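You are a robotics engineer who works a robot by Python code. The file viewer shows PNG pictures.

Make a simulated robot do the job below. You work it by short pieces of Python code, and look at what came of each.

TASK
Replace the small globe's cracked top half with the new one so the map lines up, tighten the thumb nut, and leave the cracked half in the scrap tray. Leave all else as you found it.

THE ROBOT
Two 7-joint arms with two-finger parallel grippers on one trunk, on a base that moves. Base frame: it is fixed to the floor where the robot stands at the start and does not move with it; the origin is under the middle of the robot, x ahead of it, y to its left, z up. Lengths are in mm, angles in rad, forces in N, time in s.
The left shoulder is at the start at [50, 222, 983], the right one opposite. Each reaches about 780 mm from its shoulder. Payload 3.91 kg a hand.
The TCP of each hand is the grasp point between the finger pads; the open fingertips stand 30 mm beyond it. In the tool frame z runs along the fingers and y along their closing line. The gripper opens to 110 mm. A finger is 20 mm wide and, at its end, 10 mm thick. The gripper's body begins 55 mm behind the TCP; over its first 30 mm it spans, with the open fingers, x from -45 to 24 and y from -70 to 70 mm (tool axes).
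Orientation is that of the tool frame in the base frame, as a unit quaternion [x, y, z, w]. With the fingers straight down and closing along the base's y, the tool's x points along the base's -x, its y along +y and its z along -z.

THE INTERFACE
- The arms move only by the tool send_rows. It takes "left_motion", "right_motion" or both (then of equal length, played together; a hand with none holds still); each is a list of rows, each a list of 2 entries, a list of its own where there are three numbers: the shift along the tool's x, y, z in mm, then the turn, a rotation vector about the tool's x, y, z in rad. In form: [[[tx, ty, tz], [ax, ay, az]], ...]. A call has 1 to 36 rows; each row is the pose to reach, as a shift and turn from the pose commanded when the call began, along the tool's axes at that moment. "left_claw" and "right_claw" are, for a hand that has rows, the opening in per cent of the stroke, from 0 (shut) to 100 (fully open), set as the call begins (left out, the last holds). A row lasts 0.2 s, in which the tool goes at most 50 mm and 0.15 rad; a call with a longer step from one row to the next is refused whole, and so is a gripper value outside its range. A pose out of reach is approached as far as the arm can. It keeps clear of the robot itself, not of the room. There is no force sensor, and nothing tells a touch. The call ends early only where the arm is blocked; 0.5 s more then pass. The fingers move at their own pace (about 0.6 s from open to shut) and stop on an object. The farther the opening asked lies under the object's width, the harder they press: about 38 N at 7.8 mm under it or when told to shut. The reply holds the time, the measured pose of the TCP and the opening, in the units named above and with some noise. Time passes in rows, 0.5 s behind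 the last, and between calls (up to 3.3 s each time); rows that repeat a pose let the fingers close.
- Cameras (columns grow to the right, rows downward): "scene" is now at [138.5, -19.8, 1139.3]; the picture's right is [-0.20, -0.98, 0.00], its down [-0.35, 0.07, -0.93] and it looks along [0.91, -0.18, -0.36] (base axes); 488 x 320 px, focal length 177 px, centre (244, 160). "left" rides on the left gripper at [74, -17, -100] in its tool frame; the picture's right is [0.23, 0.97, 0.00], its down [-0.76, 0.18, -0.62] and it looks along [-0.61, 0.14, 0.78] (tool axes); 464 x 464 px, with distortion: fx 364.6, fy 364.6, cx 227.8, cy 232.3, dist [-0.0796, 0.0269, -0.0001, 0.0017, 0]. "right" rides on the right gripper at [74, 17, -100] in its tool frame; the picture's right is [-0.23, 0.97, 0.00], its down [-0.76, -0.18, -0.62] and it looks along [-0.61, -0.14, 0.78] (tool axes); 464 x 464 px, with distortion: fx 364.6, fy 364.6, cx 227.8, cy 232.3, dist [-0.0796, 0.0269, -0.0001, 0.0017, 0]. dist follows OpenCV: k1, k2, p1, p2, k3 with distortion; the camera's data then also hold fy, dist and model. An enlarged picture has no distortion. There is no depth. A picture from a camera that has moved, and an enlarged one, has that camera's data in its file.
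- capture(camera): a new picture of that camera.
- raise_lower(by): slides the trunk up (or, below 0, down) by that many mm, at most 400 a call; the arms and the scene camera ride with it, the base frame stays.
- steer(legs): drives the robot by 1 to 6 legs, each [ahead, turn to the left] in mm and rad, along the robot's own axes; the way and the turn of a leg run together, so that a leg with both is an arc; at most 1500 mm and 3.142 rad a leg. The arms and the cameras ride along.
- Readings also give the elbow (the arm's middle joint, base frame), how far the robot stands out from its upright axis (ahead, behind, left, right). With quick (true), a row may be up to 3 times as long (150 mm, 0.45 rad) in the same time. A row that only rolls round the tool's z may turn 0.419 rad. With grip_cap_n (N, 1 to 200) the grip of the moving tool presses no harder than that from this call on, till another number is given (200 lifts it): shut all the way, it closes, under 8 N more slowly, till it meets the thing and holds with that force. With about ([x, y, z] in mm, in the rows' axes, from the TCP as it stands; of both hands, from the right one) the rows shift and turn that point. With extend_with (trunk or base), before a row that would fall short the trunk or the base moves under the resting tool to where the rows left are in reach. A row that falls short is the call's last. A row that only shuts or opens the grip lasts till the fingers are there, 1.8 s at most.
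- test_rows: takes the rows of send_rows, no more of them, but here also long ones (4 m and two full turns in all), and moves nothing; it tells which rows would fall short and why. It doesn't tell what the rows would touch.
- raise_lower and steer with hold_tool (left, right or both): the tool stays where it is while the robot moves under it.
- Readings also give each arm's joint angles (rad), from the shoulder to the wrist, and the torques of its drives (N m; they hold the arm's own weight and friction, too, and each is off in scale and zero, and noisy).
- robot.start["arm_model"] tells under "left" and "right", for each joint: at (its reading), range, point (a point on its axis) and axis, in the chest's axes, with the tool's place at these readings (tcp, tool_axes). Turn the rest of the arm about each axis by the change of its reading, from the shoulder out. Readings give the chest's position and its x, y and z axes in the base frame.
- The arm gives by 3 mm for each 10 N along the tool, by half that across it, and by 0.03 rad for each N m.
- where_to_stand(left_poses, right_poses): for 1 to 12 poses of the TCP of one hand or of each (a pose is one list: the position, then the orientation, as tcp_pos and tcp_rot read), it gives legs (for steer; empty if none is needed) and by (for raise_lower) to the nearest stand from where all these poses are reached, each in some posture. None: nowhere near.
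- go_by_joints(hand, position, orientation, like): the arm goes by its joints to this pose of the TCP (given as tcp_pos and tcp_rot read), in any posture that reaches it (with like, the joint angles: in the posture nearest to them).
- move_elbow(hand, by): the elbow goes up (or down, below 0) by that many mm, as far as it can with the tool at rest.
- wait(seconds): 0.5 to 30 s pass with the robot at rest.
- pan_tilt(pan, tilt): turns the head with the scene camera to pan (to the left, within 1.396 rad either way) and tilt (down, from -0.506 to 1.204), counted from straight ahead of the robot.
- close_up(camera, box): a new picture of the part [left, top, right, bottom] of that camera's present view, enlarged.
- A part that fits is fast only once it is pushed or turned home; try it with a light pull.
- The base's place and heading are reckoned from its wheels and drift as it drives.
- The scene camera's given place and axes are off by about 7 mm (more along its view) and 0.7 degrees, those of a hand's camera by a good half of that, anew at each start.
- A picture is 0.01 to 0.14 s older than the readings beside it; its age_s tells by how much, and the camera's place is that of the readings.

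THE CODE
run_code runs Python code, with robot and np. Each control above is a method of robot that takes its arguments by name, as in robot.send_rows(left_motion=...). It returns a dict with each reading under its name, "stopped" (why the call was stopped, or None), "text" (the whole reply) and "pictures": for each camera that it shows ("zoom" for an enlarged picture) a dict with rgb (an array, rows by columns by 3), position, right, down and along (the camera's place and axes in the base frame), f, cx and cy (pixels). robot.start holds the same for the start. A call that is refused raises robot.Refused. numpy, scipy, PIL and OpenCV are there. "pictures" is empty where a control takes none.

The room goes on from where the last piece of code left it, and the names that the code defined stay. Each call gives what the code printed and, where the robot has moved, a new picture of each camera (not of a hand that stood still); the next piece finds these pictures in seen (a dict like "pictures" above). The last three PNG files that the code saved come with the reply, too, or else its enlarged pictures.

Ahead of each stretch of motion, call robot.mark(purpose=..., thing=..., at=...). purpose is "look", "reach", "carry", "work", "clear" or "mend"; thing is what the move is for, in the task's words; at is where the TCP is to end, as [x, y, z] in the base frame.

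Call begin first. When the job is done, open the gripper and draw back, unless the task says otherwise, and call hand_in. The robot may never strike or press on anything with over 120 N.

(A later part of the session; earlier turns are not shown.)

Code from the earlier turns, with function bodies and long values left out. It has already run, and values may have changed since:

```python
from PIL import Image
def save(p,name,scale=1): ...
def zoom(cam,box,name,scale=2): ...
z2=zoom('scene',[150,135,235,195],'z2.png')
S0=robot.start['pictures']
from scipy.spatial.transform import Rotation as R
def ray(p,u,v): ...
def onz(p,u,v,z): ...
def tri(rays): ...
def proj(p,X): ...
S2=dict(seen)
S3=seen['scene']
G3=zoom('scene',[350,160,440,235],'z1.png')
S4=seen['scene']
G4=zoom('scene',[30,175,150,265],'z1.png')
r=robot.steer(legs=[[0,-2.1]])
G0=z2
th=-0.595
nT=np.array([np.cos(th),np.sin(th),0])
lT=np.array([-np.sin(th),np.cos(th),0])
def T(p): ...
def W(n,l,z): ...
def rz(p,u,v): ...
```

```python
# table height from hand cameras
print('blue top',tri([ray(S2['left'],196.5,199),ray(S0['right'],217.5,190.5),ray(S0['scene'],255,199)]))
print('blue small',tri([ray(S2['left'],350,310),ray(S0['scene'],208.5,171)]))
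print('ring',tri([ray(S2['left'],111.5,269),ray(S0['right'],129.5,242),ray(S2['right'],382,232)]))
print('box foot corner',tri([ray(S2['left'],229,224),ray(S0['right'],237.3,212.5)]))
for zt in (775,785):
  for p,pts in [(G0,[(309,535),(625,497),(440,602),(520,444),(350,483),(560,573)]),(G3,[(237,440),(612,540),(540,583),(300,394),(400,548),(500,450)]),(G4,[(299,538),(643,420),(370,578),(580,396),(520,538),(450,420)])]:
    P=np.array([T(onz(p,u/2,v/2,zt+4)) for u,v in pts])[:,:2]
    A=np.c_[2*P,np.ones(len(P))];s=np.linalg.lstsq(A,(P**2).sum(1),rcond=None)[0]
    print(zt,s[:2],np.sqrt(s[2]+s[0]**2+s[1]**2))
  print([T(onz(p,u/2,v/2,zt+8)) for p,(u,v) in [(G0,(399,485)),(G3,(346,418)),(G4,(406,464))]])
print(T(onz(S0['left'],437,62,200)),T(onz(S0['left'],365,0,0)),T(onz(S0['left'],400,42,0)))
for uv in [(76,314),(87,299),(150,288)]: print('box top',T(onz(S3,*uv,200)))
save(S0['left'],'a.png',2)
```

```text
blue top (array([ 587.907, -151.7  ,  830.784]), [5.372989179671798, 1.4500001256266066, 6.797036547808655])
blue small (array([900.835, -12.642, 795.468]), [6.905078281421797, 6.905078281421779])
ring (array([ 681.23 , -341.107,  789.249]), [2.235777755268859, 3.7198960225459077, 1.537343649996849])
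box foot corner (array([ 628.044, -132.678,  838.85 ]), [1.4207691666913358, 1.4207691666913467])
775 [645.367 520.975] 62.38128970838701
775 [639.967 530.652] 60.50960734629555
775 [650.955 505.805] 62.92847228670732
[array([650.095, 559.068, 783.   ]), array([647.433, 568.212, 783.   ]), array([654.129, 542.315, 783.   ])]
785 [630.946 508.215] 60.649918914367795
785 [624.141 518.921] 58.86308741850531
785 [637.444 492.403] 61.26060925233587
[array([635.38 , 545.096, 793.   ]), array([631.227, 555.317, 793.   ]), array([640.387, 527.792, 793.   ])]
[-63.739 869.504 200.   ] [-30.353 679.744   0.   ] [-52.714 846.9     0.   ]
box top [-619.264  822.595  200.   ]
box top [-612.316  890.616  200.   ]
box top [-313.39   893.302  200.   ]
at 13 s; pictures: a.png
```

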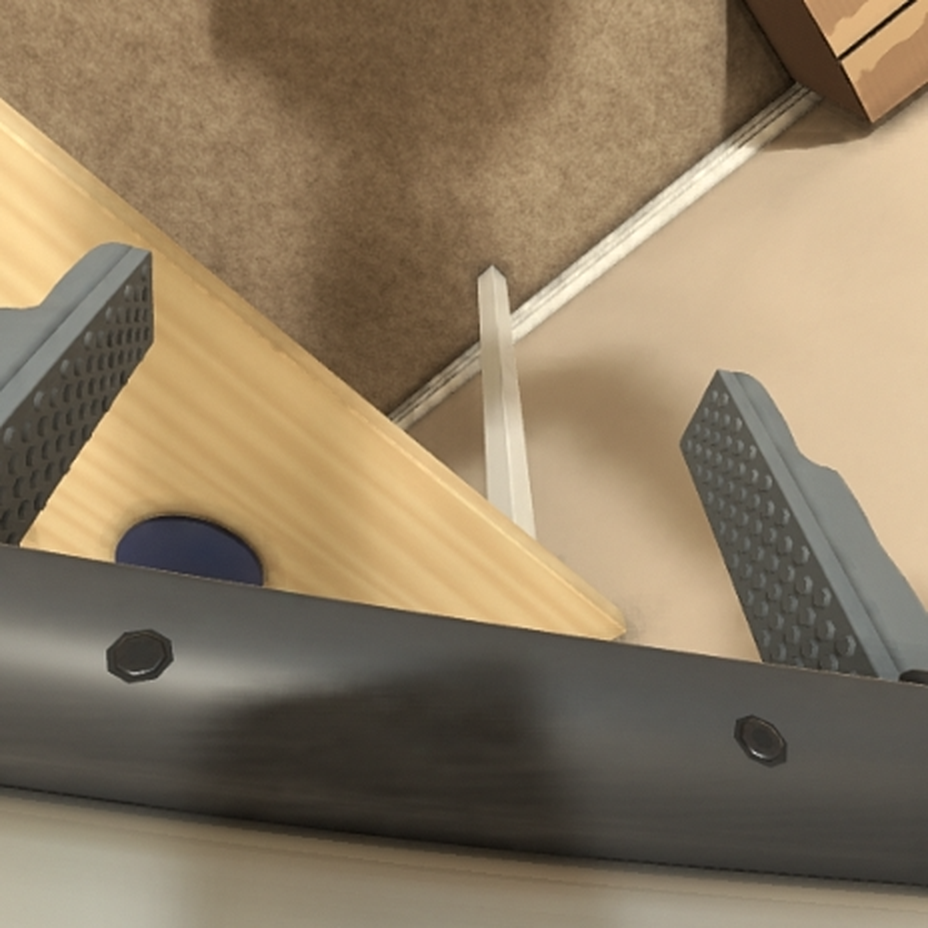

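```python
from scipy.optimize import least_squares
AM=robot.start['arm_model']
def fk(hand,q,full=False):
    m=AM[hand]; Rm=np.eye(3); t=np.zeros(3); pts=[]
    for i in range(7):
        a=np.array(m['axis'][i]);a=a/np.linalg.norm(a);p=np.array(m['point'][i])
        pts.append(Rm@p+t)
        Ri=R.from_rotvec(a*(q[i]-m['at'][i])).as_matrix()
        t=t+Rm@(p-Ri@p); Rm=Rm@Ri
    P=Rm@np.array(m['tcp'])+t; A=Rm@np.array(m['tool_axes']).T
    return (P,A,pts) if full else (P,A)
def ik(hand,P,A,q0,w=0.5):
    rg=np.array(AM[hand]['range']);q0=np.clip(q0,rg[:,0]+1e-3,rg[:,1]-1e-3)
    def f(q):
        p,a=fk(hand,q)
        return np.r_[p-P,200*R.from_matrix(a@A.T).as_rotvec(),w*(q-q0)]
    s=least_squares(f,q0,bounds=(rg[:,0],rg[:,1]))
    return s.x,np.linalg.norm(s.fun[:6])
def frame(z,xhint):
    z=np.array(z,float);z/=np.linalg.norm(z);x=np.array(xhint,float);x=x-z*(x@z);x/=np.linalg.norm(x)
    return np.c_[x,np.cross(z,x),z]
def Rz(a): return R.from_rotvec([0,0,a]).as_matrix()
axT=np.array([-0.04,-0.397,0.917])
posesT={'R nut':('right',[632,482,950],frame(-axT,[-1,0,0])),
 'R nut up':('right',np.array([632,482,950])+90*axT,frame(-axT,[-1,0,0])),
 'R tray':('right',[592,-15,850],frame([0,0,-1],[-1,0,0])),
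 'L new':('left',[850,640,845],frame([0,0,-1],[-1,0,0])),
 'L new up':('left',[850,640,1000],frame([0,0,-1],[-1,0,0])),
 'L place':('left',[632,490,930],frame(-axT,[-1,0,0])),
 'L place up':('left',np.array([632,490,930])+90*axT,frame(-axT,[-1,0,0])),
 'L hold':('left',[575,545,812],frame([0.6,-0.35,-0.7],[-1,0,0]))}
for st in [(250,340,0,983),(280,340,0,983),(280,340,0.0,1060),(300,320,0.1,1060),(290,380,0.0,1060)]:
    print(st)
    for k,(h,P,A) in posesT.items():
        Rb=Rz(st[2]);Pc=Rb.T@(np.array(P,float)-np.array([st[0],st[1],st[3]]));Ac=Rb.T@A
        q,e=ik(h,Pc,Ac,np.array(AM[h]['at']))
        el=fk(h,q,True)[2][3]
        print('  ',k,round(e,1),np.round(q,2),np.round(Rb@el+np.array([st[0],st[1],st[3]])))
```

```text
(250, 340, 0, 983)
   R nut 0.0 [ 2.28 -0.   -1.92  1.5  -0.73  0.96 -1.88] [ 531.  138. 1171.]
   R nut up 0.0 [ 2.39  0.1  -1.85  1.44 -0.63  1.15 -1.95] [ 507.  106. 1198.]
   R tray 0.0 [ 2.38  1.41 -2.24  2.1  -1.4   1.63 -2.49] [ 352. -174. 1019.]
   L new 0.0 [ 1.76  0.51 -1.83  0.77 -1.33  1.58 -2.9 ] [ 566.  690. 1029.]
   L new up 11.6 [ 1.93  0.37 -1.53  0.48 -1.57  1.91 -3.  ] [ 567.  650. 1083.]
   L place 0.0 [ 2.13  0.5  -1.8   1.89 -1.24  1.86 -1.86] [ 532.  687. 1122.]
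   L place up 0.0 [ 2.26  0.36 -1.73  1.67 -1.09  1.99 -1.92] [ 521.  649. 1163.]
   L hold 37.6 [ 1.88  1.56 -2.05  2.51 -1.97  0.76 -1.94] [323. 860. 981.]
(280, 340, 0, 983)
   R nut 0.0 [ 2.34  0.01 -1.91  1.6  -0.72  0.9  -1.81] [ 549.  135. 1185.]
   R nut up 0.0 [ 2.45  0.13 -1.84  1.55 -0.61  1.11 -1.88] [ 524.   99. 1209.]
   R tray 0.0 [ 2.37  1.53 -2.17  2.21 -1.42  1.71 -2.46] [ 358. -179.  996.]
   L new 0.0 [ 1.8   0.64 -1.83  1.04 -1.35  1.56 -2.77] [ 574.  726. 1034.]
   L new up 0.0 [ 2.02  0.47 -1.8   0.68 -1.3   1.87 -2.93] [ 579.  679. 1099.]
   L place 0.0 [ 2.16  0.52 -1.79  2.   -1.19  1.85 -1.77] [ 555.  694. 1128.]
   L place up 0.0 [ 2.31  0.39 -1.71  1.78 -1.02  1.97 -1.83] [ 542.  656. 1171.]
   L hold 58.2 [ 1.95  1.67 -2.12  2.51 -1.79  0.76 -2.17] [322. 860. 969.]
(280, 340, 0.0, 1060)
   R nut 0.0 [ 2.24 -0.04 -2.02  1.7  -0.85  0.71 -1.74] [ 567.  148. 1238.]
   R nut up 0.0 [ 2.36  0.13 -1.92  1.72 -0.73  0.9  -1.82] [ 544.   99. 1267.]
   R tray 0.0 [ 2.22  1.55 -2.31  2.23 -1.61  1.49 -2.46] [ 356. -179. 1063.]
   L new 0.0 [ 1.67  0.65 -1.86  1.05 -1.39  1.41 -2.76] [ 578.  727. 1078.]
   L new up 0.0 [ 1.92  0.59 -1.8   0.93 -1.32  1.72 -2.82] [ 574.  712. 1144.]
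   L place 0.0 [ 2.    0.52 -1.86  2.07 -1.36  1.74 -1.68] [ 577.  693. 1165.]
   L place up 0.0 [ 2.17  0.4  -1.77  1.93 -1.13  1.83 -1.72] [ 565.  660. 1216.]
   L hold 33.8 [ 1.56  1.57 -2.26  2.51 -2.79  0.5  -1.51] [ 346.  860. 1047.]
(300, 320, 0.1, 1060)
   R nut 0.0 [ 2.34 -0.03 -2.08  1.78 -0.81  0.63 -1.64] [ 589.  154. 1259.]
   R nut up 0.0 [ 2.44  0.15 -1.95  1.81 -0.73  0.85 -1.7 ] [ 572.   96. 1281.]
   R tray 0.0 [ 2.14  1.8  -2.16  2.4  -1.68  1.64 -2.41] [ 365. -192. 1023.]
   L new 0.0 [ 1.66  0.56 -1.85  1.01 -1.38  1.41 -2.81] [ 574.  713. 1077.]
   L new up 0.0 [ 1.9   0.5  -1.79  0.88 -1.31  1.71 -2.87] [ 571.  697. 1144.]
   L place 0.0 [ 1.99  0.48 -1.84  2.09 -1.37  1.73 -1.72] [ 566.  690. 1167.]
   L place up 0.0 [ 2.17  0.37 -1.75  1.96 -1.14  1.82 -1.76] [ 554.  658. 1219.]
   L hold 27.5 [ 1.49  1.55 -2.17  2.51 -2.67  0.48 -1.66] [ 319.  844. 1047.]
(290, 380, 0.0, 1060)
   R nut 0.0 [ 2.28  0.08 -2.04  1.86 -0.89  0.68 -1.72] [ 572.  151. 1247.]
   R nut up 0.0 [ 2.39  0.26 -1.93  1.86 -0.75  0.9  -1.81] [ 544.  100. 1269.]
   R tray 0.0 [ 2.18  1.69 -2.22  2.18 -1.65  1.58 -2.63] [ 332. -140. 1040.]
   L new 0.0 [ 1.68  0.62 -1.86  1.16 -1.4   1.4  -2.64] [ 592.  761. 1081.]
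   L new up 0.0 [ 1.93  0.57 -1.79  1.04 -1.31  1.7  -2.69] [ 586.  748. 1147.]
   L place 0.0 [ 2.    0.38 -1.85  2.03 -1.3   1.71 -1.59] [ 600.  694. 1173.]
   L place up 0.0 [ 2.18  0.27 -1.76  1.87 -1.08  1.81 -1.66] [ 582.  662. 1224.]
   L hold 48.8 [ 0.66  1.39 -1.38  2.51 -2.86  0.66 -1.46] [ 388.  891. 1004.]
at 13 s; pictures: none, as the robot has not moved
```

```python
robot.mark(purpose="reach", thing="small globe", at=[790,35,950])
r=robot.steer(legs=[[0,3.07]])
r=robot.pan_tilt(pan=-0.2, tilt=0.85)
print(r['text'])
```

```text
time_s: 22.3
left_tcp_pos: [320.3, 330.7, 1084.4]
left_tcp_rot: [-0.177, 0.984, 0.0, 0.0]
left_finger_gap: 110.0
left_joint angles: [2.269, 0.654, -1.607, 1.436, -1.042, 2.012, -2.248]
left_joint torques: [10.54, -2.38, 4.43, -1.88, 0.06, 0.08, -0.02]
left_elbow: [91.7, 445.6, 1143.3]
right_tcp_pos: [401.1, 49.4, 1175.0]
right_tcp_rot: [-0.176, 0.984, 0.0, 0.0]
right_finger_gap: 109.9
right_joint angles: [2.581, 0.229, -1.92, 1.026, -0.674, 2.011, -2.314]
right_joint torques: [10.67, 0.84, 2.5, -5.57, 0.05, -0.2, 0.04]
right_elbow: [292.6, -179.7, 1227.8]
trunk travel left (down, up): [-225.0, 257.0]
robot x, y, heading: [0.4, -1.1, 0.354]
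stands out: [463.0, 293.0, 451.0, 344.0]
chest position: [0.3, -0.1, 983.6]
chest axes: [[0.9378, 0.3472, 0.0], [-0.3472, 0.9378, 0.0], [0.0, 0.0, 1.0]]
head pan, tilt: [-0.201, 0.85]
at 22 s; pictures: scene, right, left
```

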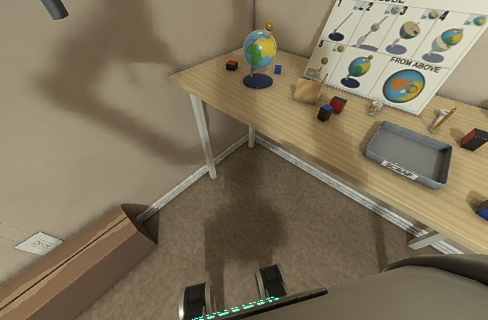

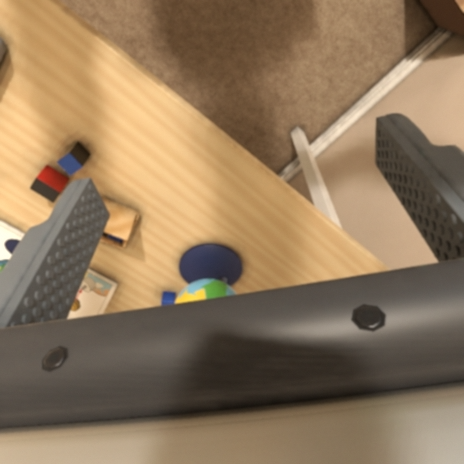

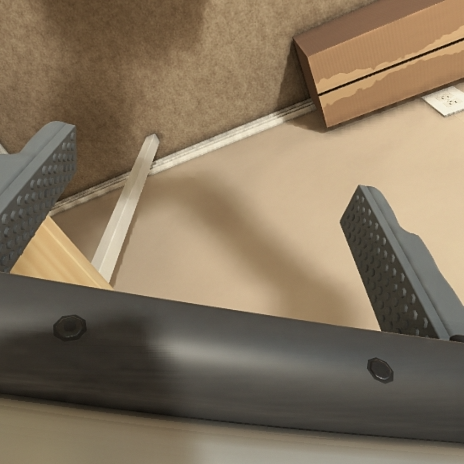

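```python
S5=dict(seen)
print({k:v for k,v in S5['scene'].items() if k!='rgb'})
z=zoom('scene',[140,220,360,320],'z1.png')
G5=zoom('scene',[215,15,325,95],'z2.png')
print('box floor corner',T(onz(S5['scene'],158,244,0)),T(onz(S5['left'],295,38,0)))
print('leg',T(onz(S5['scene'],213,179,0)),T(onz(S5['left'],153,136,0)),T(onz(S5['right'],297,129,0)))
print('wall',T(onz(S5['left'],160,161,0)),T(onz(S5['left'],310,98,0)))
print('edge',[T(onz(S5['scene'],*uv,780)) for uv in [(170,78),(300,151),(480,249)]])
print('edge R',[T(onz(S5['right'],*uv,780)) for uv in [(50,0),(220,130),(380,260)]])
print('base',T(onz(S5['right'],211,265,785)),T(onz(S5['scene'],258,81,785)))
for h in (0.3,0.5,0.7):
  for st in [(230,330,h,1060),(230,380,h,1060),(260,380,h,1060)]:
    print(st)
    poses={'R nut':('right',[632,482,950],frame(-axT,[-1,0,0])),
     'R tray':('right',[592,-15,850],frame([0,0,-1],[-1,0,0])),
     'R new':('right',[830,630,845],frame([0,0,-1],[-1,-0.7,0])),
     'L new':('left',[830,630,845],frame([0,0,-1],[-1,0,0])),
     'L hold':('left',[639,547,805],frame([0.8,-0.35,-0.55],[0,0,1]))}
    for k,(hd,P,A) in poses.items():
        Rb=Rz(st[2]);Pc=Rb.T@(np.array(P,float)-np.array([st[0],st[1],st[3]]));Ac=Rb.T@A
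        q0=np.array(AM[hd]['at'])
        best=min([ik(hd,Pc,Ac,q) for q in [q0,np.array([0.5,0.5,-0.5,1.8,0,0,0]),np.array([0.5,0.5,-0.5,1.8,-1.5,1,1.5])]],key=lambda t:round(t[1]))
        q,e=best
        el=fk(hd,q,True)[2][3]
        print('  ',k,round(e,1),np.round(q,2),np.round(Rb@el+np.array([st[0],st[1],st[3]])))
```

```text
{'position': array([ 120.1,   26.7, 1094.2]), 'right': array([ 0.154, -0.988,  0.   ]), 'down': array([-0.742, -0.116, -0.66 ]), 'along': array([ 0.652,  0.102, -0.751]), 'f': 176.9, 'cx': 244.0, 'cy': 160.0, 'age_s': 0.111}
box floor corner [-27.867 667.558   0.   ] [-53.41  651.932   0.   ]
leg [489.831 785.498   0.   ] [487.891 764.581  -0.   ] [479.745 760.135   0.   ]
wall [511.953 859.043   0.   ] [-48.008 843.378   0.   ]
edge [array([403.975, 790.051, 780.   ]), array([402.626, 196.27 , 780.   ]), array([ 408.003, -138.055,  780.   ])]
edge R [array([418.735,  86.127, 780.   ]), array([411.483, 346.79 , 780.   ]), array([406.637, 737.619, 780.   ])]
base [620.975 503.777 785.   ] [614.401 509.547 785.   ]
(230, 330, 0.3, 1060)
   R nut 0.0 [ 2.25  0.26 -2.16  1.79 -0.96  0.73 -1.64] [ 585.  143. 1234.]
   R tray 0.0 [ 2.08  1.98 -2.02  2.25 -1.71  1.71 -2.54] [ 345. -160. 1003.]
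   R new 80.1 [ 1.52 -0.4  -1.57  0.18 -1.62  1.26 -2.86] [ 558.  340. 1045.]
   L new 25.9 [ 1.47 -0.15 -0.49  0.14  0.47 -1.5  -0.09] [ 508.  592. 1047.]
   L hold 0.0 [ 1.54  0.85 -2.12  2.11 -0.02 -0.56 -1.57] [ 349.  822. 1043.]
(230, 380, 0.3, 1060)
   R nut 0.0 [ 2.27  0.44 -2.16  1.94 -1.05  0.76 -1.63] [ 586.  140. 1228.]
   R tray 0.0 [ 2.05  2.06 -1.94  2.13 -1.73  1.73 -2.74] [ 322. -108.  997.]
   R new 54.3 [ 1.55 -0.38 -2.02  0.14 -1.15  1.31 -2.94] [ 563.  384. 1047.]
   L new 23.1 [ 1.47 -0.23 -0.49  0.14  0.46 -1.51 -0.01] [ 510.  618. 1047.]
   L hold 0.0 [ 1.48  0.71 -2.06  2.13  0.02 -0.72 -1.57] [ 384.  849. 1029.]
(260, 380, 0.3, 1060)
   R nut 0.0 [ 2.31  0.42 -2.16  2.03 -1.08  0.71 -1.52] [ 608.  143. 1240.]
   R tray 0.0 [ 2.02  2.17 -1.9   2.22 -1.74  1.76 -2.76] [ 322. -103.  989.]
   R new 38.4 [ 1.53 -0.4  -1.61  0.15 -1.56  1.4  -2.9 ] [ 588.  390. 1047.]
   L new 1.4 [ 1.46 -0.24 -0.3   0.14  0.27 -1.59 -0.02] [ 540.  619. 1047.]
   L hold 0.0 [ 1.44  0.77 -2.05  2.23 -0.03 -0.78 -1.59] [ 397.  859. 1021.]
(230, 330, 0.5, 1060)
   R nut 0.0 [ 2.3   0.53 -2.21  1.99 -1.16  0.77 -1.43] [ 627.  137. 1227.]
   R tray 0.0 [ 1.99  2.35 -1.81  2.3  -1.75  1.81 -2.68] [ 332. -123.  976.]
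   R new 47.1 [ 1.55 -0.25 -1.97  0.14 -1.19  1.34 -2.88] [ 586.  375. 1047.]
   L new 59.1 [ 1.47 -0.33 -0.85  0.14  0.8  -1.37 -0.07] [ 463.  585. 1046.]
   L hold 0.0 [ 1.58  0.56 -2.12  1.94  0.03 -0.45 -1.55] [ 328.  800. 1051.]
(230, 380, 0.5, 1060)
   R nut 0.0 [ 2.3   0.74 -2.18  2.12 -1.25  0.86 -1.43] [ 629.  129. 1205.]
   R tray 0.0 [ 1.96  2.41 -1.75  2.17 -1.76  1.8  -2.87] [315. -71. 979.]
   R new 21.4 [ 1.56 -0.2  -2.14  0.14 -1.01  1.42 -2.94] [ 598.  413. 1047.]
   L new 56.0 [ 1.47 -0.4  -0.88  0.14  0.83 -1.38  0.01] [ 465.  613. 1046.]
   L hold 0.0 [ 1.53  0.44 -2.08  1.96  0.08 -0.59 -1.56] [ 356.  829. 1040.]
(260, 380, 0.5, 1060)
   R nut 0.0 [ 2.3   0.73 -2.13  2.21 -1.31  0.86 -1.3 ] [ 659.  132. 1206.]
   R tray 0.0 [ 1.95  2.52 -1.72  2.25 -1.76  1.82 -2.91] [315. -60. 973.]
   R new 5.8 [ 1.57 -0.23 -2.19  0.14 -0.96  1.47 -2.91] [ 621.  420. 1047.]
   L new 34.1 [ 1.47 -0.4  -0.83  0.14  0.78 -1.46  0.  ] [ 495.  614. 1047.]
   L hold 0.0 [ 1.5   0.51 -2.07  2.07  0.04 -0.66 -1.58] [ 370.  841. 1032.]
(230, 330, 0.7, 1060)
   R nut 0.0 [ 2.3   0.87 -2.18  2.17 -1.36  0.94 -1.25] [ 673.  129. 1188.]
   R tray 11.3 [ 0.51  2.57 -1.58  2.27 -1.09  0.6  -3.  ] [ 437.  -20. 1268.]
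   R new 13.9 [ 1.57 -0.05 -2.15  0.14 -1.    1.44 -2.89] [ 617.  408. 1047.]
   L new 93.3 [ 1.51 -0.4  -1.57  0.3   1.51 -1.21  0.  ] [ 415.  600. 1044.]
   L hold 0.0 [ 0.57  0.21 -0.88  1.75 -2.41  0.94 -0.15] [225. 677. 819.]
(230, 380, 0.7, 1060)
   R nut 0.0 [ 2.35  1.08 -2.18  2.3  -1.39  1.04 -1.3 ] [ 666.  123. 1159.]
   R tray 0.0 [-0.29  2.53 -1.65  2.15  0.73  0.52  1.55] [ 582.  141. 1283.]
   R new 0.0 [ 1.7   0.19 -2.2   0.6  -0.99  1.35 -2.75] [ 663.  400. 1086.]
   L new 93.0 [ 1.51 -0.4  -1.58  0.42 -1.64  1.22 -3.  ] [ 415.  650. 1043.]
   L hold 0.0 [ 1.57  0.18 -2.1   1.78  0.11 -0.45 -1.53] [ 328.  800. 1051.]
(260, 380, 0.7, 1060)
   R nut 0.0 [ 2.34  1.05 -2.14  2.38 -1.42  1.04 -1.17] [ 697.  130. 1165.]
   R tray 0.0 [-0.25  2.53 -1.74  2.21  0.78  0.49  1.41] [ 602.  134. 1287.]
   R new 0.0 [ 1.77  0.26 -2.21  0.85 -1.02  1.28 -2.6 ] [ 701.  382. 1107.]
   L new 70.7 [ 1.51 -0.4  -1.58  0.43 -1.63  1.29 -3.  ] [ 445.  650. 1045.]
   L hold 0.0 [ 1.55  0.26 -2.09  1.91  0.08 -0.52 -1.56] [ 341.  815. 1045.]
at 22 s; pictures: z1.png, z2.png
```

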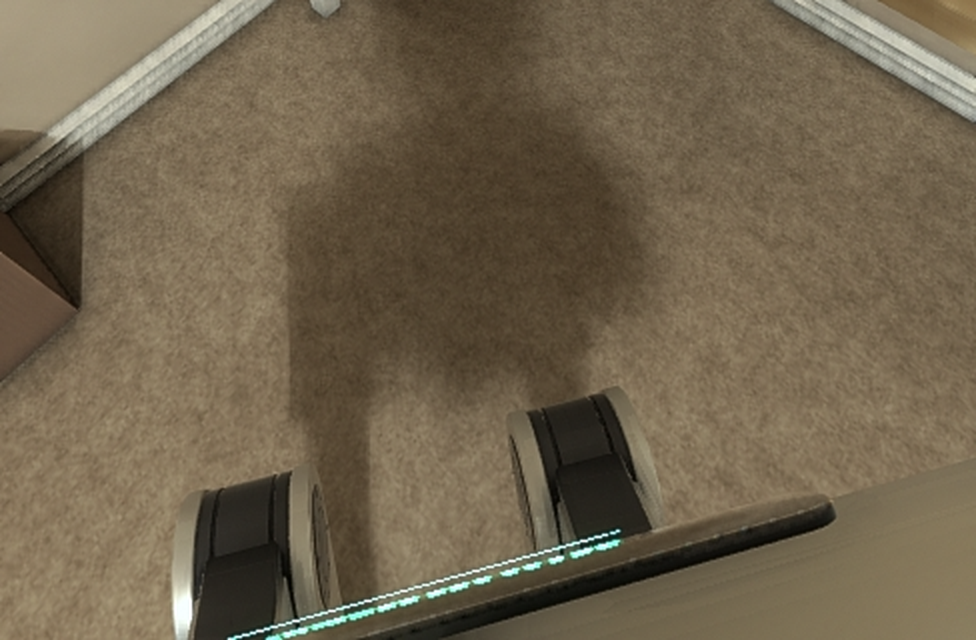

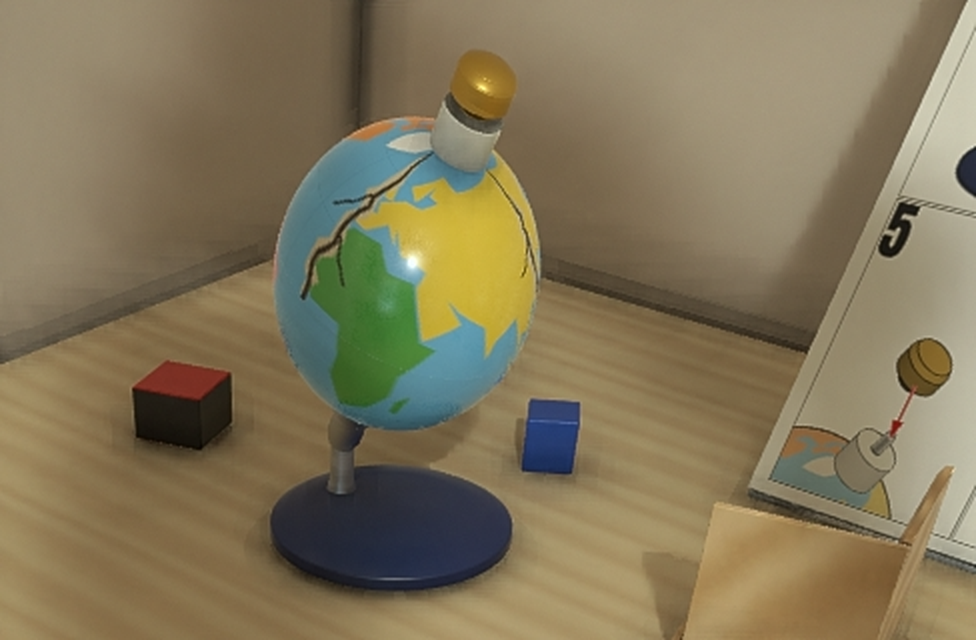

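```python
nut=np.array([616,475,945.]);hub=nut-20*axT
for st in [(235,270,0,1100),(235,270,-0.1,1130),(235,280,-0.1,1180)]:
    print(st)
    poses={'L nut':('left',nut+20*axT,frame(-axT,[-1,0,0])),
     'L up':('left',hub+100*axT,frame(-axT,[-1,0,0])),
     'L new':('left',[815,630,850],frame([0,0,-1],[-1,0,0])),
     'L new up':('left',[790,620,960],frame([0,0,-1],[-1,0,0])),
     'L nutdown':('left',[560,640,815],frame([0,0,-1],[-1,0,0])),
     'R press':('right',[568,457,807],frame([0.6,0.57,-0.55],[0,0,1])),
     'R hub':('right',hub+20*axT,frame(-axT,[1,1,0])),
     'R tray':('right',[575,-15,870],frame([0,0,-1],[1,0.5,0]))}
    for k,(hd,P,A) in poses.items():
        Rb=Rz(st[2]);Pc=Rb.T@(np.array(P,float)-np.array([st[0],st[1],st[3]]));Ac=Rb.T@A
        q0=np.array(AM[hd]['at']); q1=q0.copy(); q1[6]+=3
        q,e=min([ik(hd,Pc,Ac,q) for q in [q0,q1]],key=lambda t:round(t[1]))
        el=fk(hd,q,True)[2][3]
        print('  ',k,round(e,1),np.round(q,2),np.round(Rb@el+np.array([st[0],st[1],st[3]])))
```

```text
(235, 270, 0, 1100)
   L nut 0.0 [ 1.97  0.66 -1.9   2.04 -1.46  1.75 -1.84] [ 515.  660. 1190.]
   L up 0.0 [ 2.08  0.58 -1.83  1.98 -1.32  1.83 -1.85] [ 514.  640. 1222.]
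   L new 0.0 [ 1.58  0.65 -1.87  0.84 -1.37  1.36 -2.97] [ 533.  658. 1097.]
   L new up 0.0 [ 1.81  0.76 -1.85  1.08 -1.37  1.56 -2.85] [ 508.  684. 1149.]
   L nutdown 0.0 [ 1.75  1.48 -2.11  2.1  -1.74  1.25 -2.5 ] [ 330.  787. 1098.]
   R press 0.0 [ 1.33 -0.14 -2.06  1.82  0.14 -1.17 -1.38] [ 567.  106. 1022.]
   R hub 0.0 [ 2.29 -0.4  -2.3   1.37 -0.26  0.6   0.23] [ 496.  178. 1266.]
   R tray 0.0 [ 2.18  1.16 -2.43  2.21 -1.55  1.21  0.48] [ 400. -220. 1162.]
(235, 270, -0.1, 1130)
   L nut 0.0 [ 1.93  0.8  -1.95  2.14 -1.54  1.74 -1.76] [ 536.  664. 1200.]
   L up 0.0 [ 2.04  0.72 -1.88  2.1  -1.37  1.81 -1.76] [ 538.  646. 1232.]
   L new 0.0 [ 1.55  0.83 -1.9   0.98 -1.38  1.28 -2.92] [ 541.  671. 1120.]
   L new up 0.0 [ 1.8   0.96 -1.89  1.23 -1.4   1.5  -2.8 ] [ 513.  699. 1167.]
   L nutdown 0.0 [ 1.72  1.63 -2.18  2.12 -1.83  1.18 -2.5 ] [ 336.  783. 1118.]
   R press 0.0 [ 1.17 -0.18 -2.04  1.68  0.05 -1.07 -1.52] [ 532.   88. 1009.]
   R hub 0.0 [ 2.02 -0.4  -2.09  1.26 -0.79  0.71  0.47] [ 520.  151. 1236.]
   R tray 0.0 [ 2.05  0.94 -2.41  2.1  -1.55  1.06  0.47] [ 410. -205. 1202.]
(235, 280, -0.1, 1180)
   L nut 0.0 [ 1.81  0.74 -1.99  2.12 -1.65  1.66 -1.7 ] [ 552.  661. 1226.]
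   L up 0.0 [ 1.93  0.68 -1.93  2.1  -1.48  1.73 -1.69] [ 554.  644. 1259.]
   L new 0.0 [ 1.44  0.77 -1.9   0.91 -1.38  1.18 -2.93] [ 549.  667. 1145.]
   L new up 0.0 [ 1.71  0.94 -1.91  1.24 -1.42  1.38 -2.77] [ 519.  705. 1200.]
   L nutdown 0.0 [ 1.59  1.5  -2.25  2.04 -1.91  0.99 -2.4 ] [ 373.  787. 1168.]
   R press 0.0 [ 0.93 -0.09 -1.96  1.58 -0.13 -0.98 -1.65] [497.  76. 997.]
   R hub 0.0 [ 1.91 -0.4  -2.16  1.29 -0.88  0.62  0.51] [ 530.  159. 1259.]
   R tray 0.0 [ 1.81  0.98 -2.3   2.04 -1.7   1.04  0.47] [ 413. -202. 1209.]
at 22 s; pictures: none, as the robot has not moved
```

```python
def sim(legs,x=0.9,y=-0.7,h=0.949):
    for d,a in legs:
        for i in range(100):
            h+=a/200;x+=d/100*np.cos(h);y+=d/100*np.sin(h);h+=a/200
    return x,y,h
legs=[[272,0.11],[104,-1.01]]
print(sim(legs))
robot.mark(purpose="reach", thing="small globe", at=[780,40,950])
r=robot.raise_lower(by=130)
r=robot.steer(legs=legs)
print(r['text'])
print(T(np.r_[r['robot x, y, heading'][:2],0]),r['robot x, y, heading'][2]-th)
```

```text
(np.float64(231.6050740521148), np.float64(281.06828777909), 0.04900000000001015)
time_s: 28.9
left_tcp_pos: [804.9, 63.2, 1213.5]
left_tcp_rot: [0.267, 0.964, 0.001, 0.001]
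left_finger_gap: 110.0
left_joint angles: [2.269, 0.651, -1.604, 1.429, -1.042, 2.018, -2.25]
left_joint torques: [11.01, -2.05, 4.3, -1.46, 0.0, -0.07, -0.01]
left_elbow: [751.9, 315.0, 1268.5]
right_tcp_pos: [635.0, -175.9, 1306.0]
right_tcp_rot: [0.268, 0.964, 0.0, 0.0]
right_finger_gap: 109.9
right_joint angles: [2.581, 0.225, -1.915, 1.018, -0.677, 2.019, -2.314]
right_joint torques: [10.66, 0.78, 2.4, -5.57, 0.01, -0.16, 0.03]
right_elbow: [391.2, -235.1, 1355.2]
trunk travel left (down, up): [-353.0, 129.0]
robot x, y, heading: [348.2, 105.4, -0.543]
stands out: [463.0, 293.0, 451.0, 343.0]
chest position: [347.1, 106.2, 1110.6]
chest axes: [[0.8572, -0.515, 0.0003], [0.515, 0.8572, -0.0001], [-0.0002, 0.0003, 1.0]]
head pan, tilt: [-0.201, 0.85]
[229.284 282.456   0.   ] 0.051999999999999935
at 29 s; pictures: scene, right, left
```

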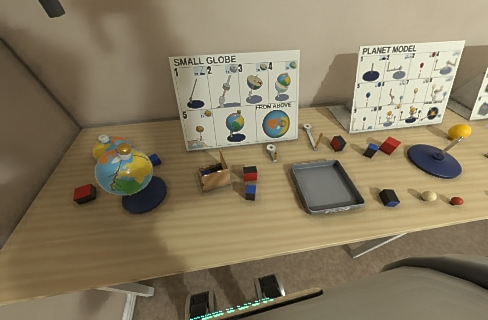

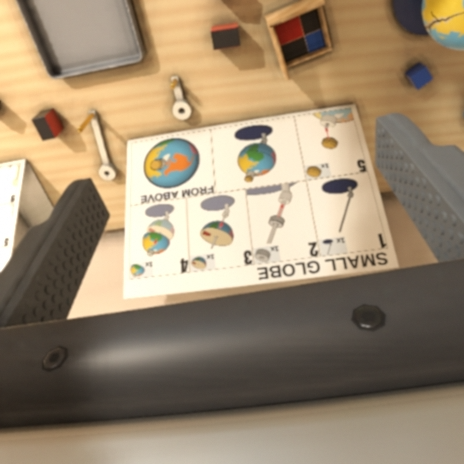

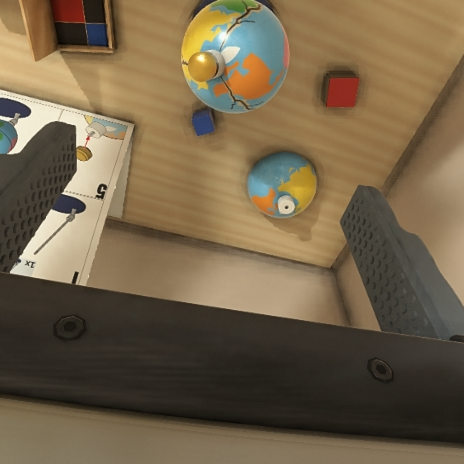

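```python
S6=dict(seen)
r6=r
A1=zoom('left',[170,-5+5,300,130],'z1.png')
A2=zoom('left',[237,140,327,230],'z2.png')
A3=zoom('scene',[60,120,210,220],'z3.png')
```

```text
at 29 s; pictures: z1.png, z2.png, z3.png
```

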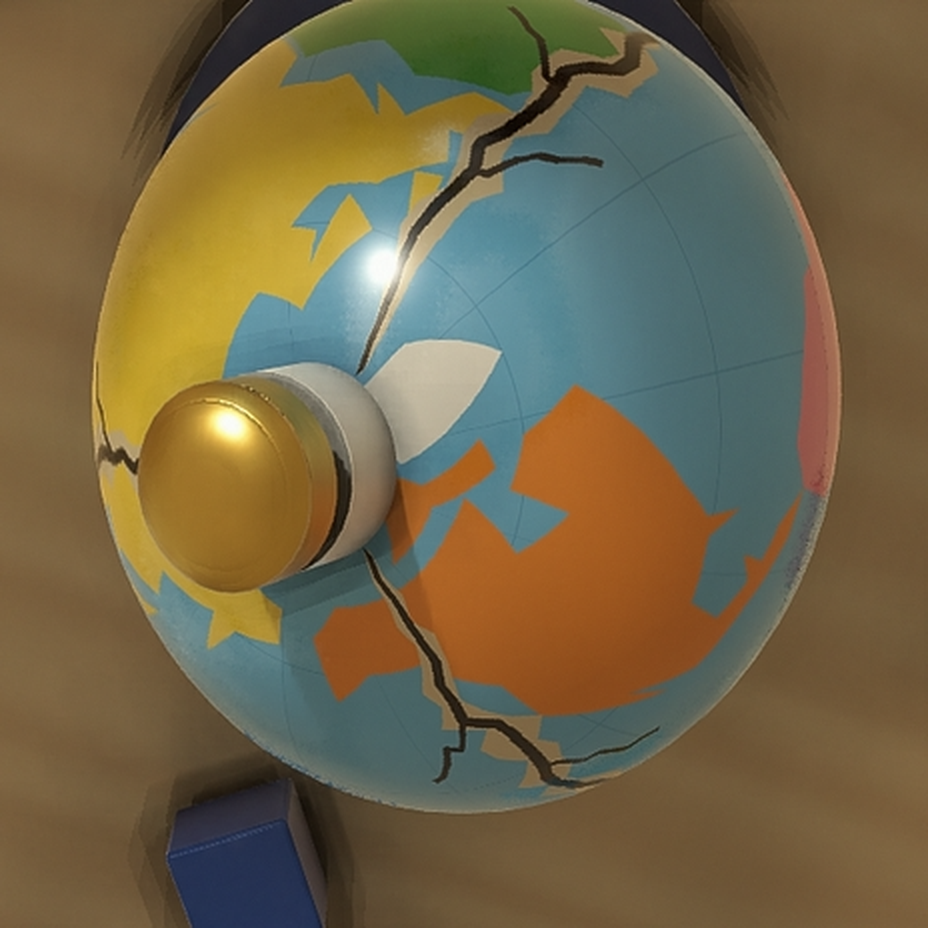

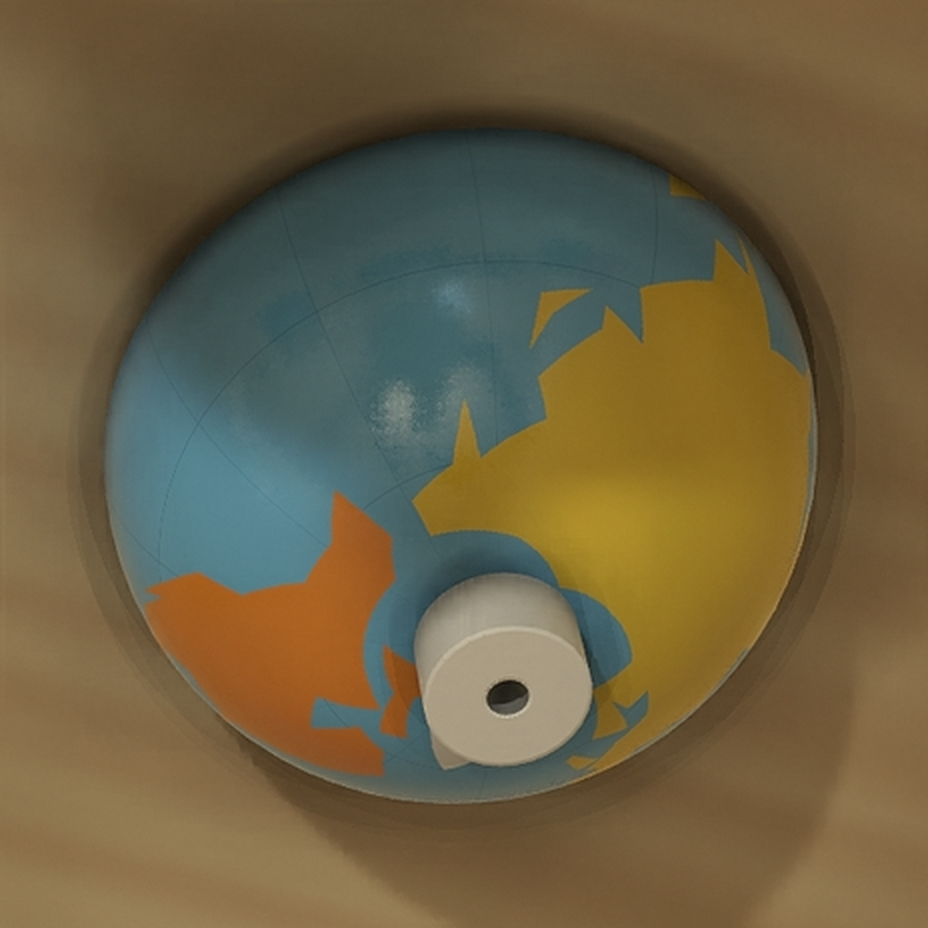

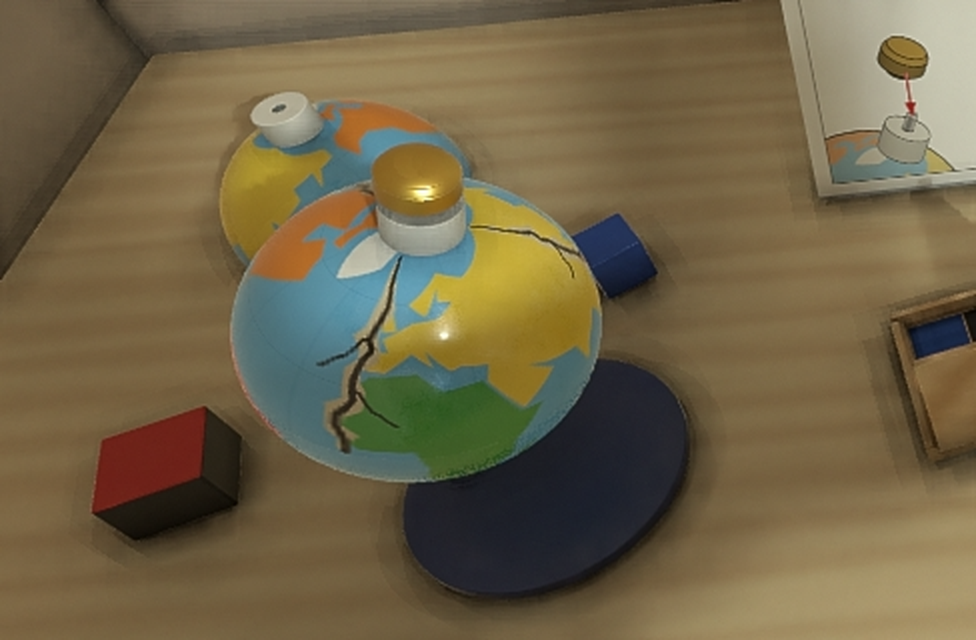

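```python
A4=zoom('right',[380,0,464,84],'z1.png')
A5=zoom('scene',[235,62,305,108],'z2.png')
A6=zoom('scene',[85,130,165,183],'z3.png')
```

```text
at 29 s; pictures: z1.png, z2.png, z3.png
```

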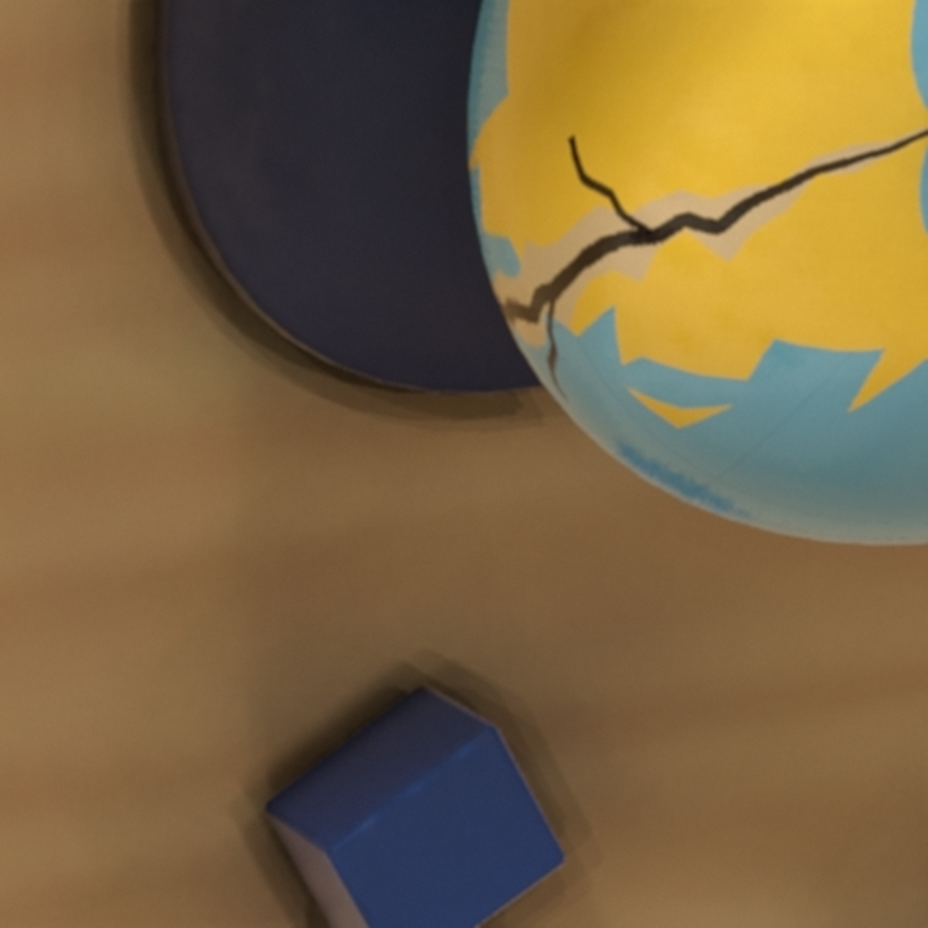

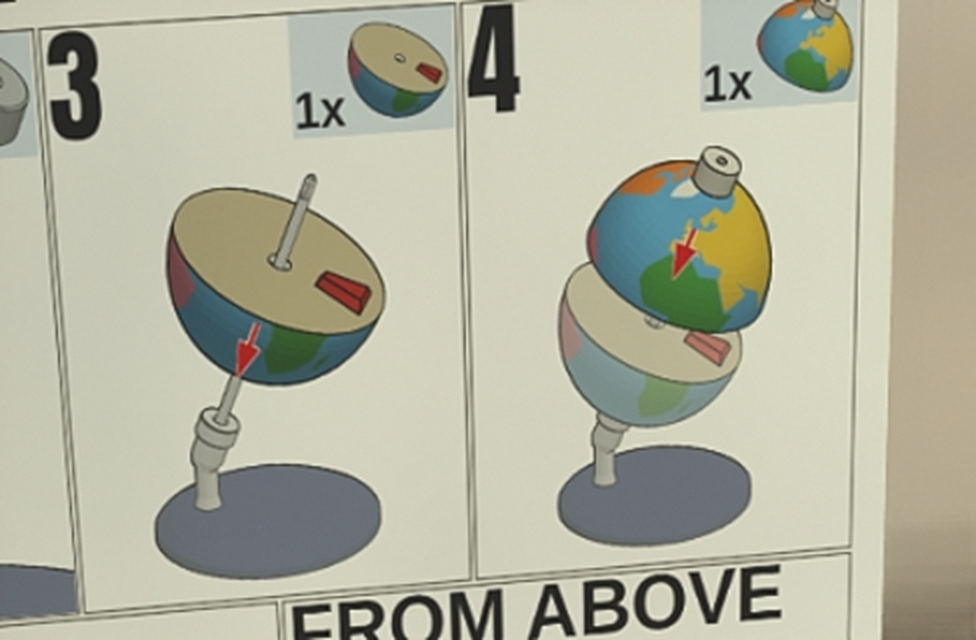

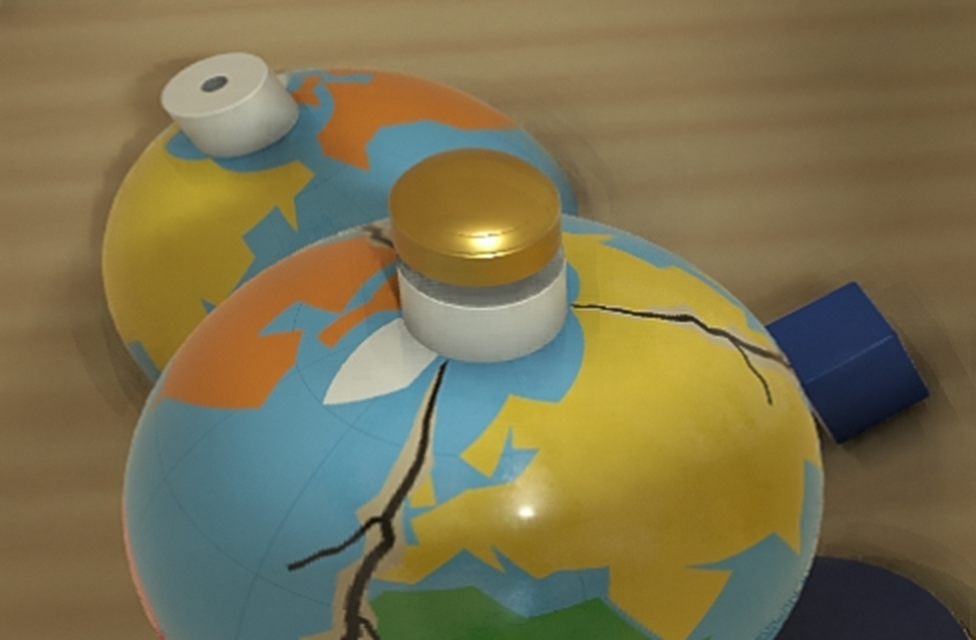

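```python
def rz(p,u,v): return ray(p,u/2-0.25,v/2-0.25)
def dline(r_,X): o,d=r_; return np.linalg.norm(np.cross(X-o,d))
sil=[(A1,[(92,385),(843,390),(470,814),(130,215),(200,100),(740,110),(810,230),(810,580),(700,730),(600,787),(330,785),(180,668),(110,520)]),
     (A3,[(231,325),(602,318),(420,482),(262,250),(330,195),(500,187),(570,237),(570,412),(500,467),(300,444),(255,400)]),
     (A4,[(468,110),(480,0),(500,290),(570,420),(700,505),(870,545)])]
def f(x): return [dline(rz(p,*uv),x[:3])-x[3] for p,pts in sil for uv in pts]
s=least_squares(f,np.r_[W(620,505,880),50]);print('sphere',T(s.x[:3]),s.x[3],np.round(s.fun,1))
C0=s.x[:3]
x,e=tri([rz(A1,222,490),rz(A6,475,197)]);print('nut top',T(x),e); N0=x
a=(N0-C0)/np.linalg.norm(N0-C0);print(T(a),np.degrees(np.arccos(a[2])),np.linalg.norm(N0-C0))
x,e=tri([rz(A2,507,698),rz(A6,214,84)]);print('new hub',T(x),e); H0=x
for nm,a_,b_ in [('greenland',(A1,502,351),(A6,324,403)),('crack tip',(A1,603,163),(A6,288,568)),('crack tip2',(A4,572,137),(A6,770,404)),('kamchatka',(A2,465,401),(A6,296,229)),('alaska',(A2,335,491),(A6,368,169))]:
    x,e=tri([rz(*a_),rz(*b_)]);print(nm,T(x),e,np.linalg.norm(x-C0))
print('nut dia',dline(rz(A1,240,591),N0-3*a)*2,dline(rz(A1,215,381),N0-3*a)*2,dline(rz(A6,389,205),N0-3*a)*2,dline(rz(A6,561,205),N0-3*a)*2)
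print('hub dia',np.linalg.norm(onz(A2,424/2,705/2,H0[2])-onz(A2,591/2,688/2,H0[2])),'hole',np.linalg.norm(onz(A2,486/2,699/2,H0[2])-onz(A2,529/2,697/2,H0[2])))
for zt in (770,780,790):
    out=[]
    for p,pts in [(A3,[(404,520),(490,595),(600,565),(689,440),(660,378),(625,360)]),(A4,[(162,60),(200,240),(300,345),(450,388)]),(A2,[(480,128),(300,165),(150,315),(106,460),(700,190),(810,370)])]:
        P=np.array([T(onz(p,u/2,v/2,zt)) for u,v in pts])[:,:2]
        A=np.c_[2*P,np.ones(len(P))];s=np.linalg.lstsq(A,(P**2).sum(1),rcond=None)[0]
        out.append((s[:2].round(1),round(np.sqrt(s[2]+s[0]**2+s[1]**2),1)))
    print(zt,out)
print('tray',[T(onz(S6['scene'],*uv,800)) for uv in [(307,214),(365,207),(341,159),(290,167)]])
```

```text
sphere [647.899 515.664 887.255] 57.59054284732921 [ 1.3  1.9  1.6  1.4  1.8  1.3  1.3  2.9  2.8  1.9  1.3  1.4  1.  -2.2
  1.3 -0.7 -2.5 -1.6  0.7  1.   1.3  1.4 -3.6 -3.4 -1.6 -0.6 -3.2 -2.8
 -3.2 -2.2]
nut top [648.623 481.105 964.222] [0.16427414202062676, 0.1642741420206042]
[ 0.009 -0.41   0.912] 24.184967930918674 84.37286106785884
new hub [845.498 661.962 842.21 ] [0.2054506534909009, 0.20545065349086664]
greenland [627.513 513.305 938.466] [0.741972514517646, 0.7419725145176184] 55.17043960740807
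crack tip [604.407 520.659 922.321] [1.187103637567445, 1.1871036375675013] 56.09046000539273
crack tip2 [648.315 457.109 905.067] [1.6228953587517436, 1.6228953587516275] 61.205934541267524
kamchatka [811.454 643.837 817.816] [0.5553112963976614, 0.5553112963975955] 219.09025251106365
alaska [830.292 629.843 820.506] [0.15694345455524988, 0.1569434545552538] 225.29859979988981
nut dia 25.785990305065724 25.53325875369679 24.62311971232307 24.859956142692315
hub dia 25.590053592453284 hole 6.59538107341958
770 [(array([658.2, 520. ]), np.float64(61.3)), (array([647.5, 520.3]), np.float64(58.8)), (array([844., 662.]), np.float64(59.1))]
780 [(array([651.3, 514.5]), np.float64(59.9)), (array([646. , 515.6]), np.float64(57.9)), (array([838.8, 658.7]), np.float64(58.0))]
790 [(array([644.5, 509. ]), np.float64(58.6)), (array([644.5, 510.9]), np.float64(57.0)), (array([833.6, 655.4]), np.float64(57.0))]
tray [array([515.991,  87.977, 800.   ]), array([512.343, -67.051, 800.   ]), array([676.359, -89.222, 800.   ]), array([668.333,  82.335, 800.   ])]
at 29 s; pictures: none, as the robot has not moved
```

```python
print('edge',[T(onz(S6['scene'],*uv,775)) for uv in [(0,303),(120,284),(244,263),(400,236),(488,221)]])
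print('robot silhouette',[T(onz(S6['scene'],*uv,775)) for uv in [(193,319),(272,299),(322,289),(370,272),(420,258),(470,254)]])
z=zoom('scene',[140,220,488,320],'z1.png')
Image.fromarray(np.vstack([S5['scene']['rgb'][220:],S6['scene']['rgb'][220:]])).resize((976,400)).save('z2.png')
```

```text
edge [array([438.063, 744.33 , 775.   ]), array([436.266, 520.334, 775.   ]), array([436.814, 259.196, 775.   ]), array([ 438.859, -126.446,  775.   ]), array([ 439.677, -378.446,  775.   ])]
robot silhouette [array([359.002, 367.583, 775.   ]), array([366.246, 213.222, 775.   ]), array([367.064, 107.713, 775.   ]), array([380.216,  -7.942, 775.   ]), array([ 388.721, -136.515,  775.   ]), array([ 379.378, -256.589,  775.   ])]
at 29 s; pictures: z1.png, z2.png
```

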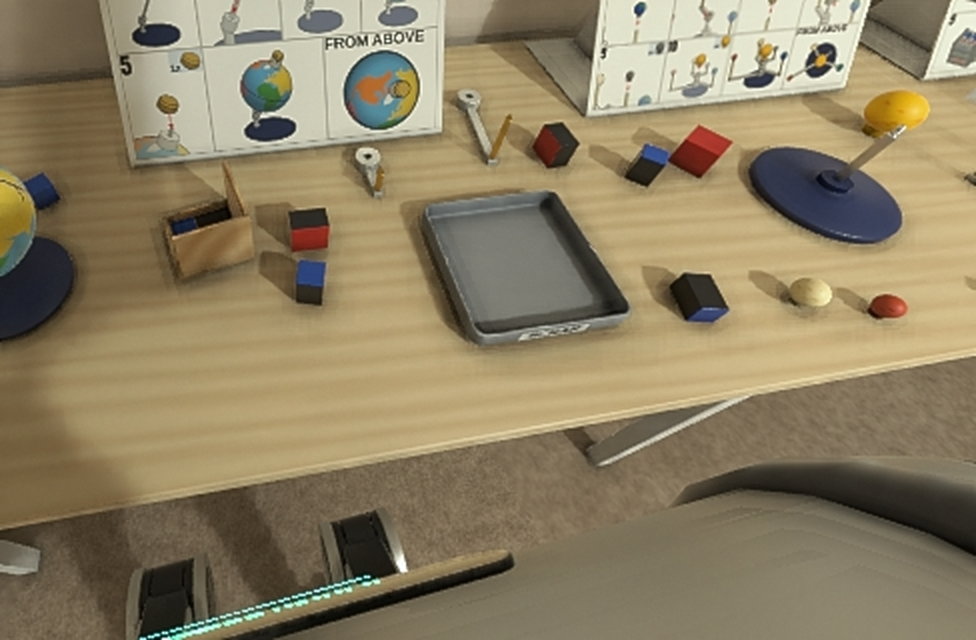

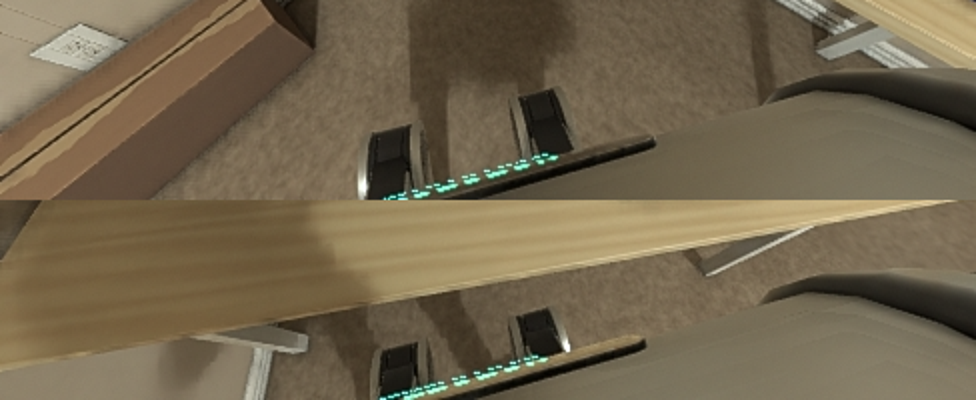

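```python
robot.mark(purpose="reach", thing="small globe", at=[800,35,960])
r=robot.steer(legs=[[48,-0.085]])
print(r['stopped'])
r=robot.pan_tilt(pan=0.45, tilt=0.8)
print(r['text'])
print(T(np.r_[r['robot x, y, heading'][:2],0]),r['robot x, y, heading'][2]-th)
```

```text
None
time_s: 31.7
left_tcp_pos: [838.2, -2.7, 1213.8]
left_tcp_rot: [0.307, 0.952, 0.0, 0.0]
left_finger_gap: 110.0
left_joint angles: [2.269, 0.651, -1.604, 1.429, -1.042, 2.018, -2.25]
left_joint torques: [10.28, -2.26, 3.82, -1.65, 0.08, 0.08, 0.01]
left_elbow: [808.5, 251.0, 1270.3]
right_tcp_pos: [648.4, -226.9, 1305.0]
right_tcp_rot: [0.308, 0.951, 0.001, 0.0]
right_finger_gap: 109.9
right_joint angles: [2.581, 0.225, -1.915, 1.018, -0.677, 2.019, -2.314]
right_joint torques: [10.7, 0.98, 2.31, -5.47, 0.04, -0.17, 0.04]
right_elbow: [402.4, -261.4, 1355.8]
trunk travel left (down, up): [-353.0, 129.0]
robot x, y, heading: [383.4, 78.9, -0.629]
stands out: [463.0, 293.0, 450.0, 343.0]
chest position: [387.0, 78.8, 1111.6]
chest axes: [[0.8096, -0.587, 0.0], [0.587, 0.8096, 0.0], [0.0, 0.0, 1.0]]
head pan, tilt: [0.452, 0.798]
[273.288 280.24    0.   ] -0.03400000000000003
at 32 s; pictures: scene, right, left
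```

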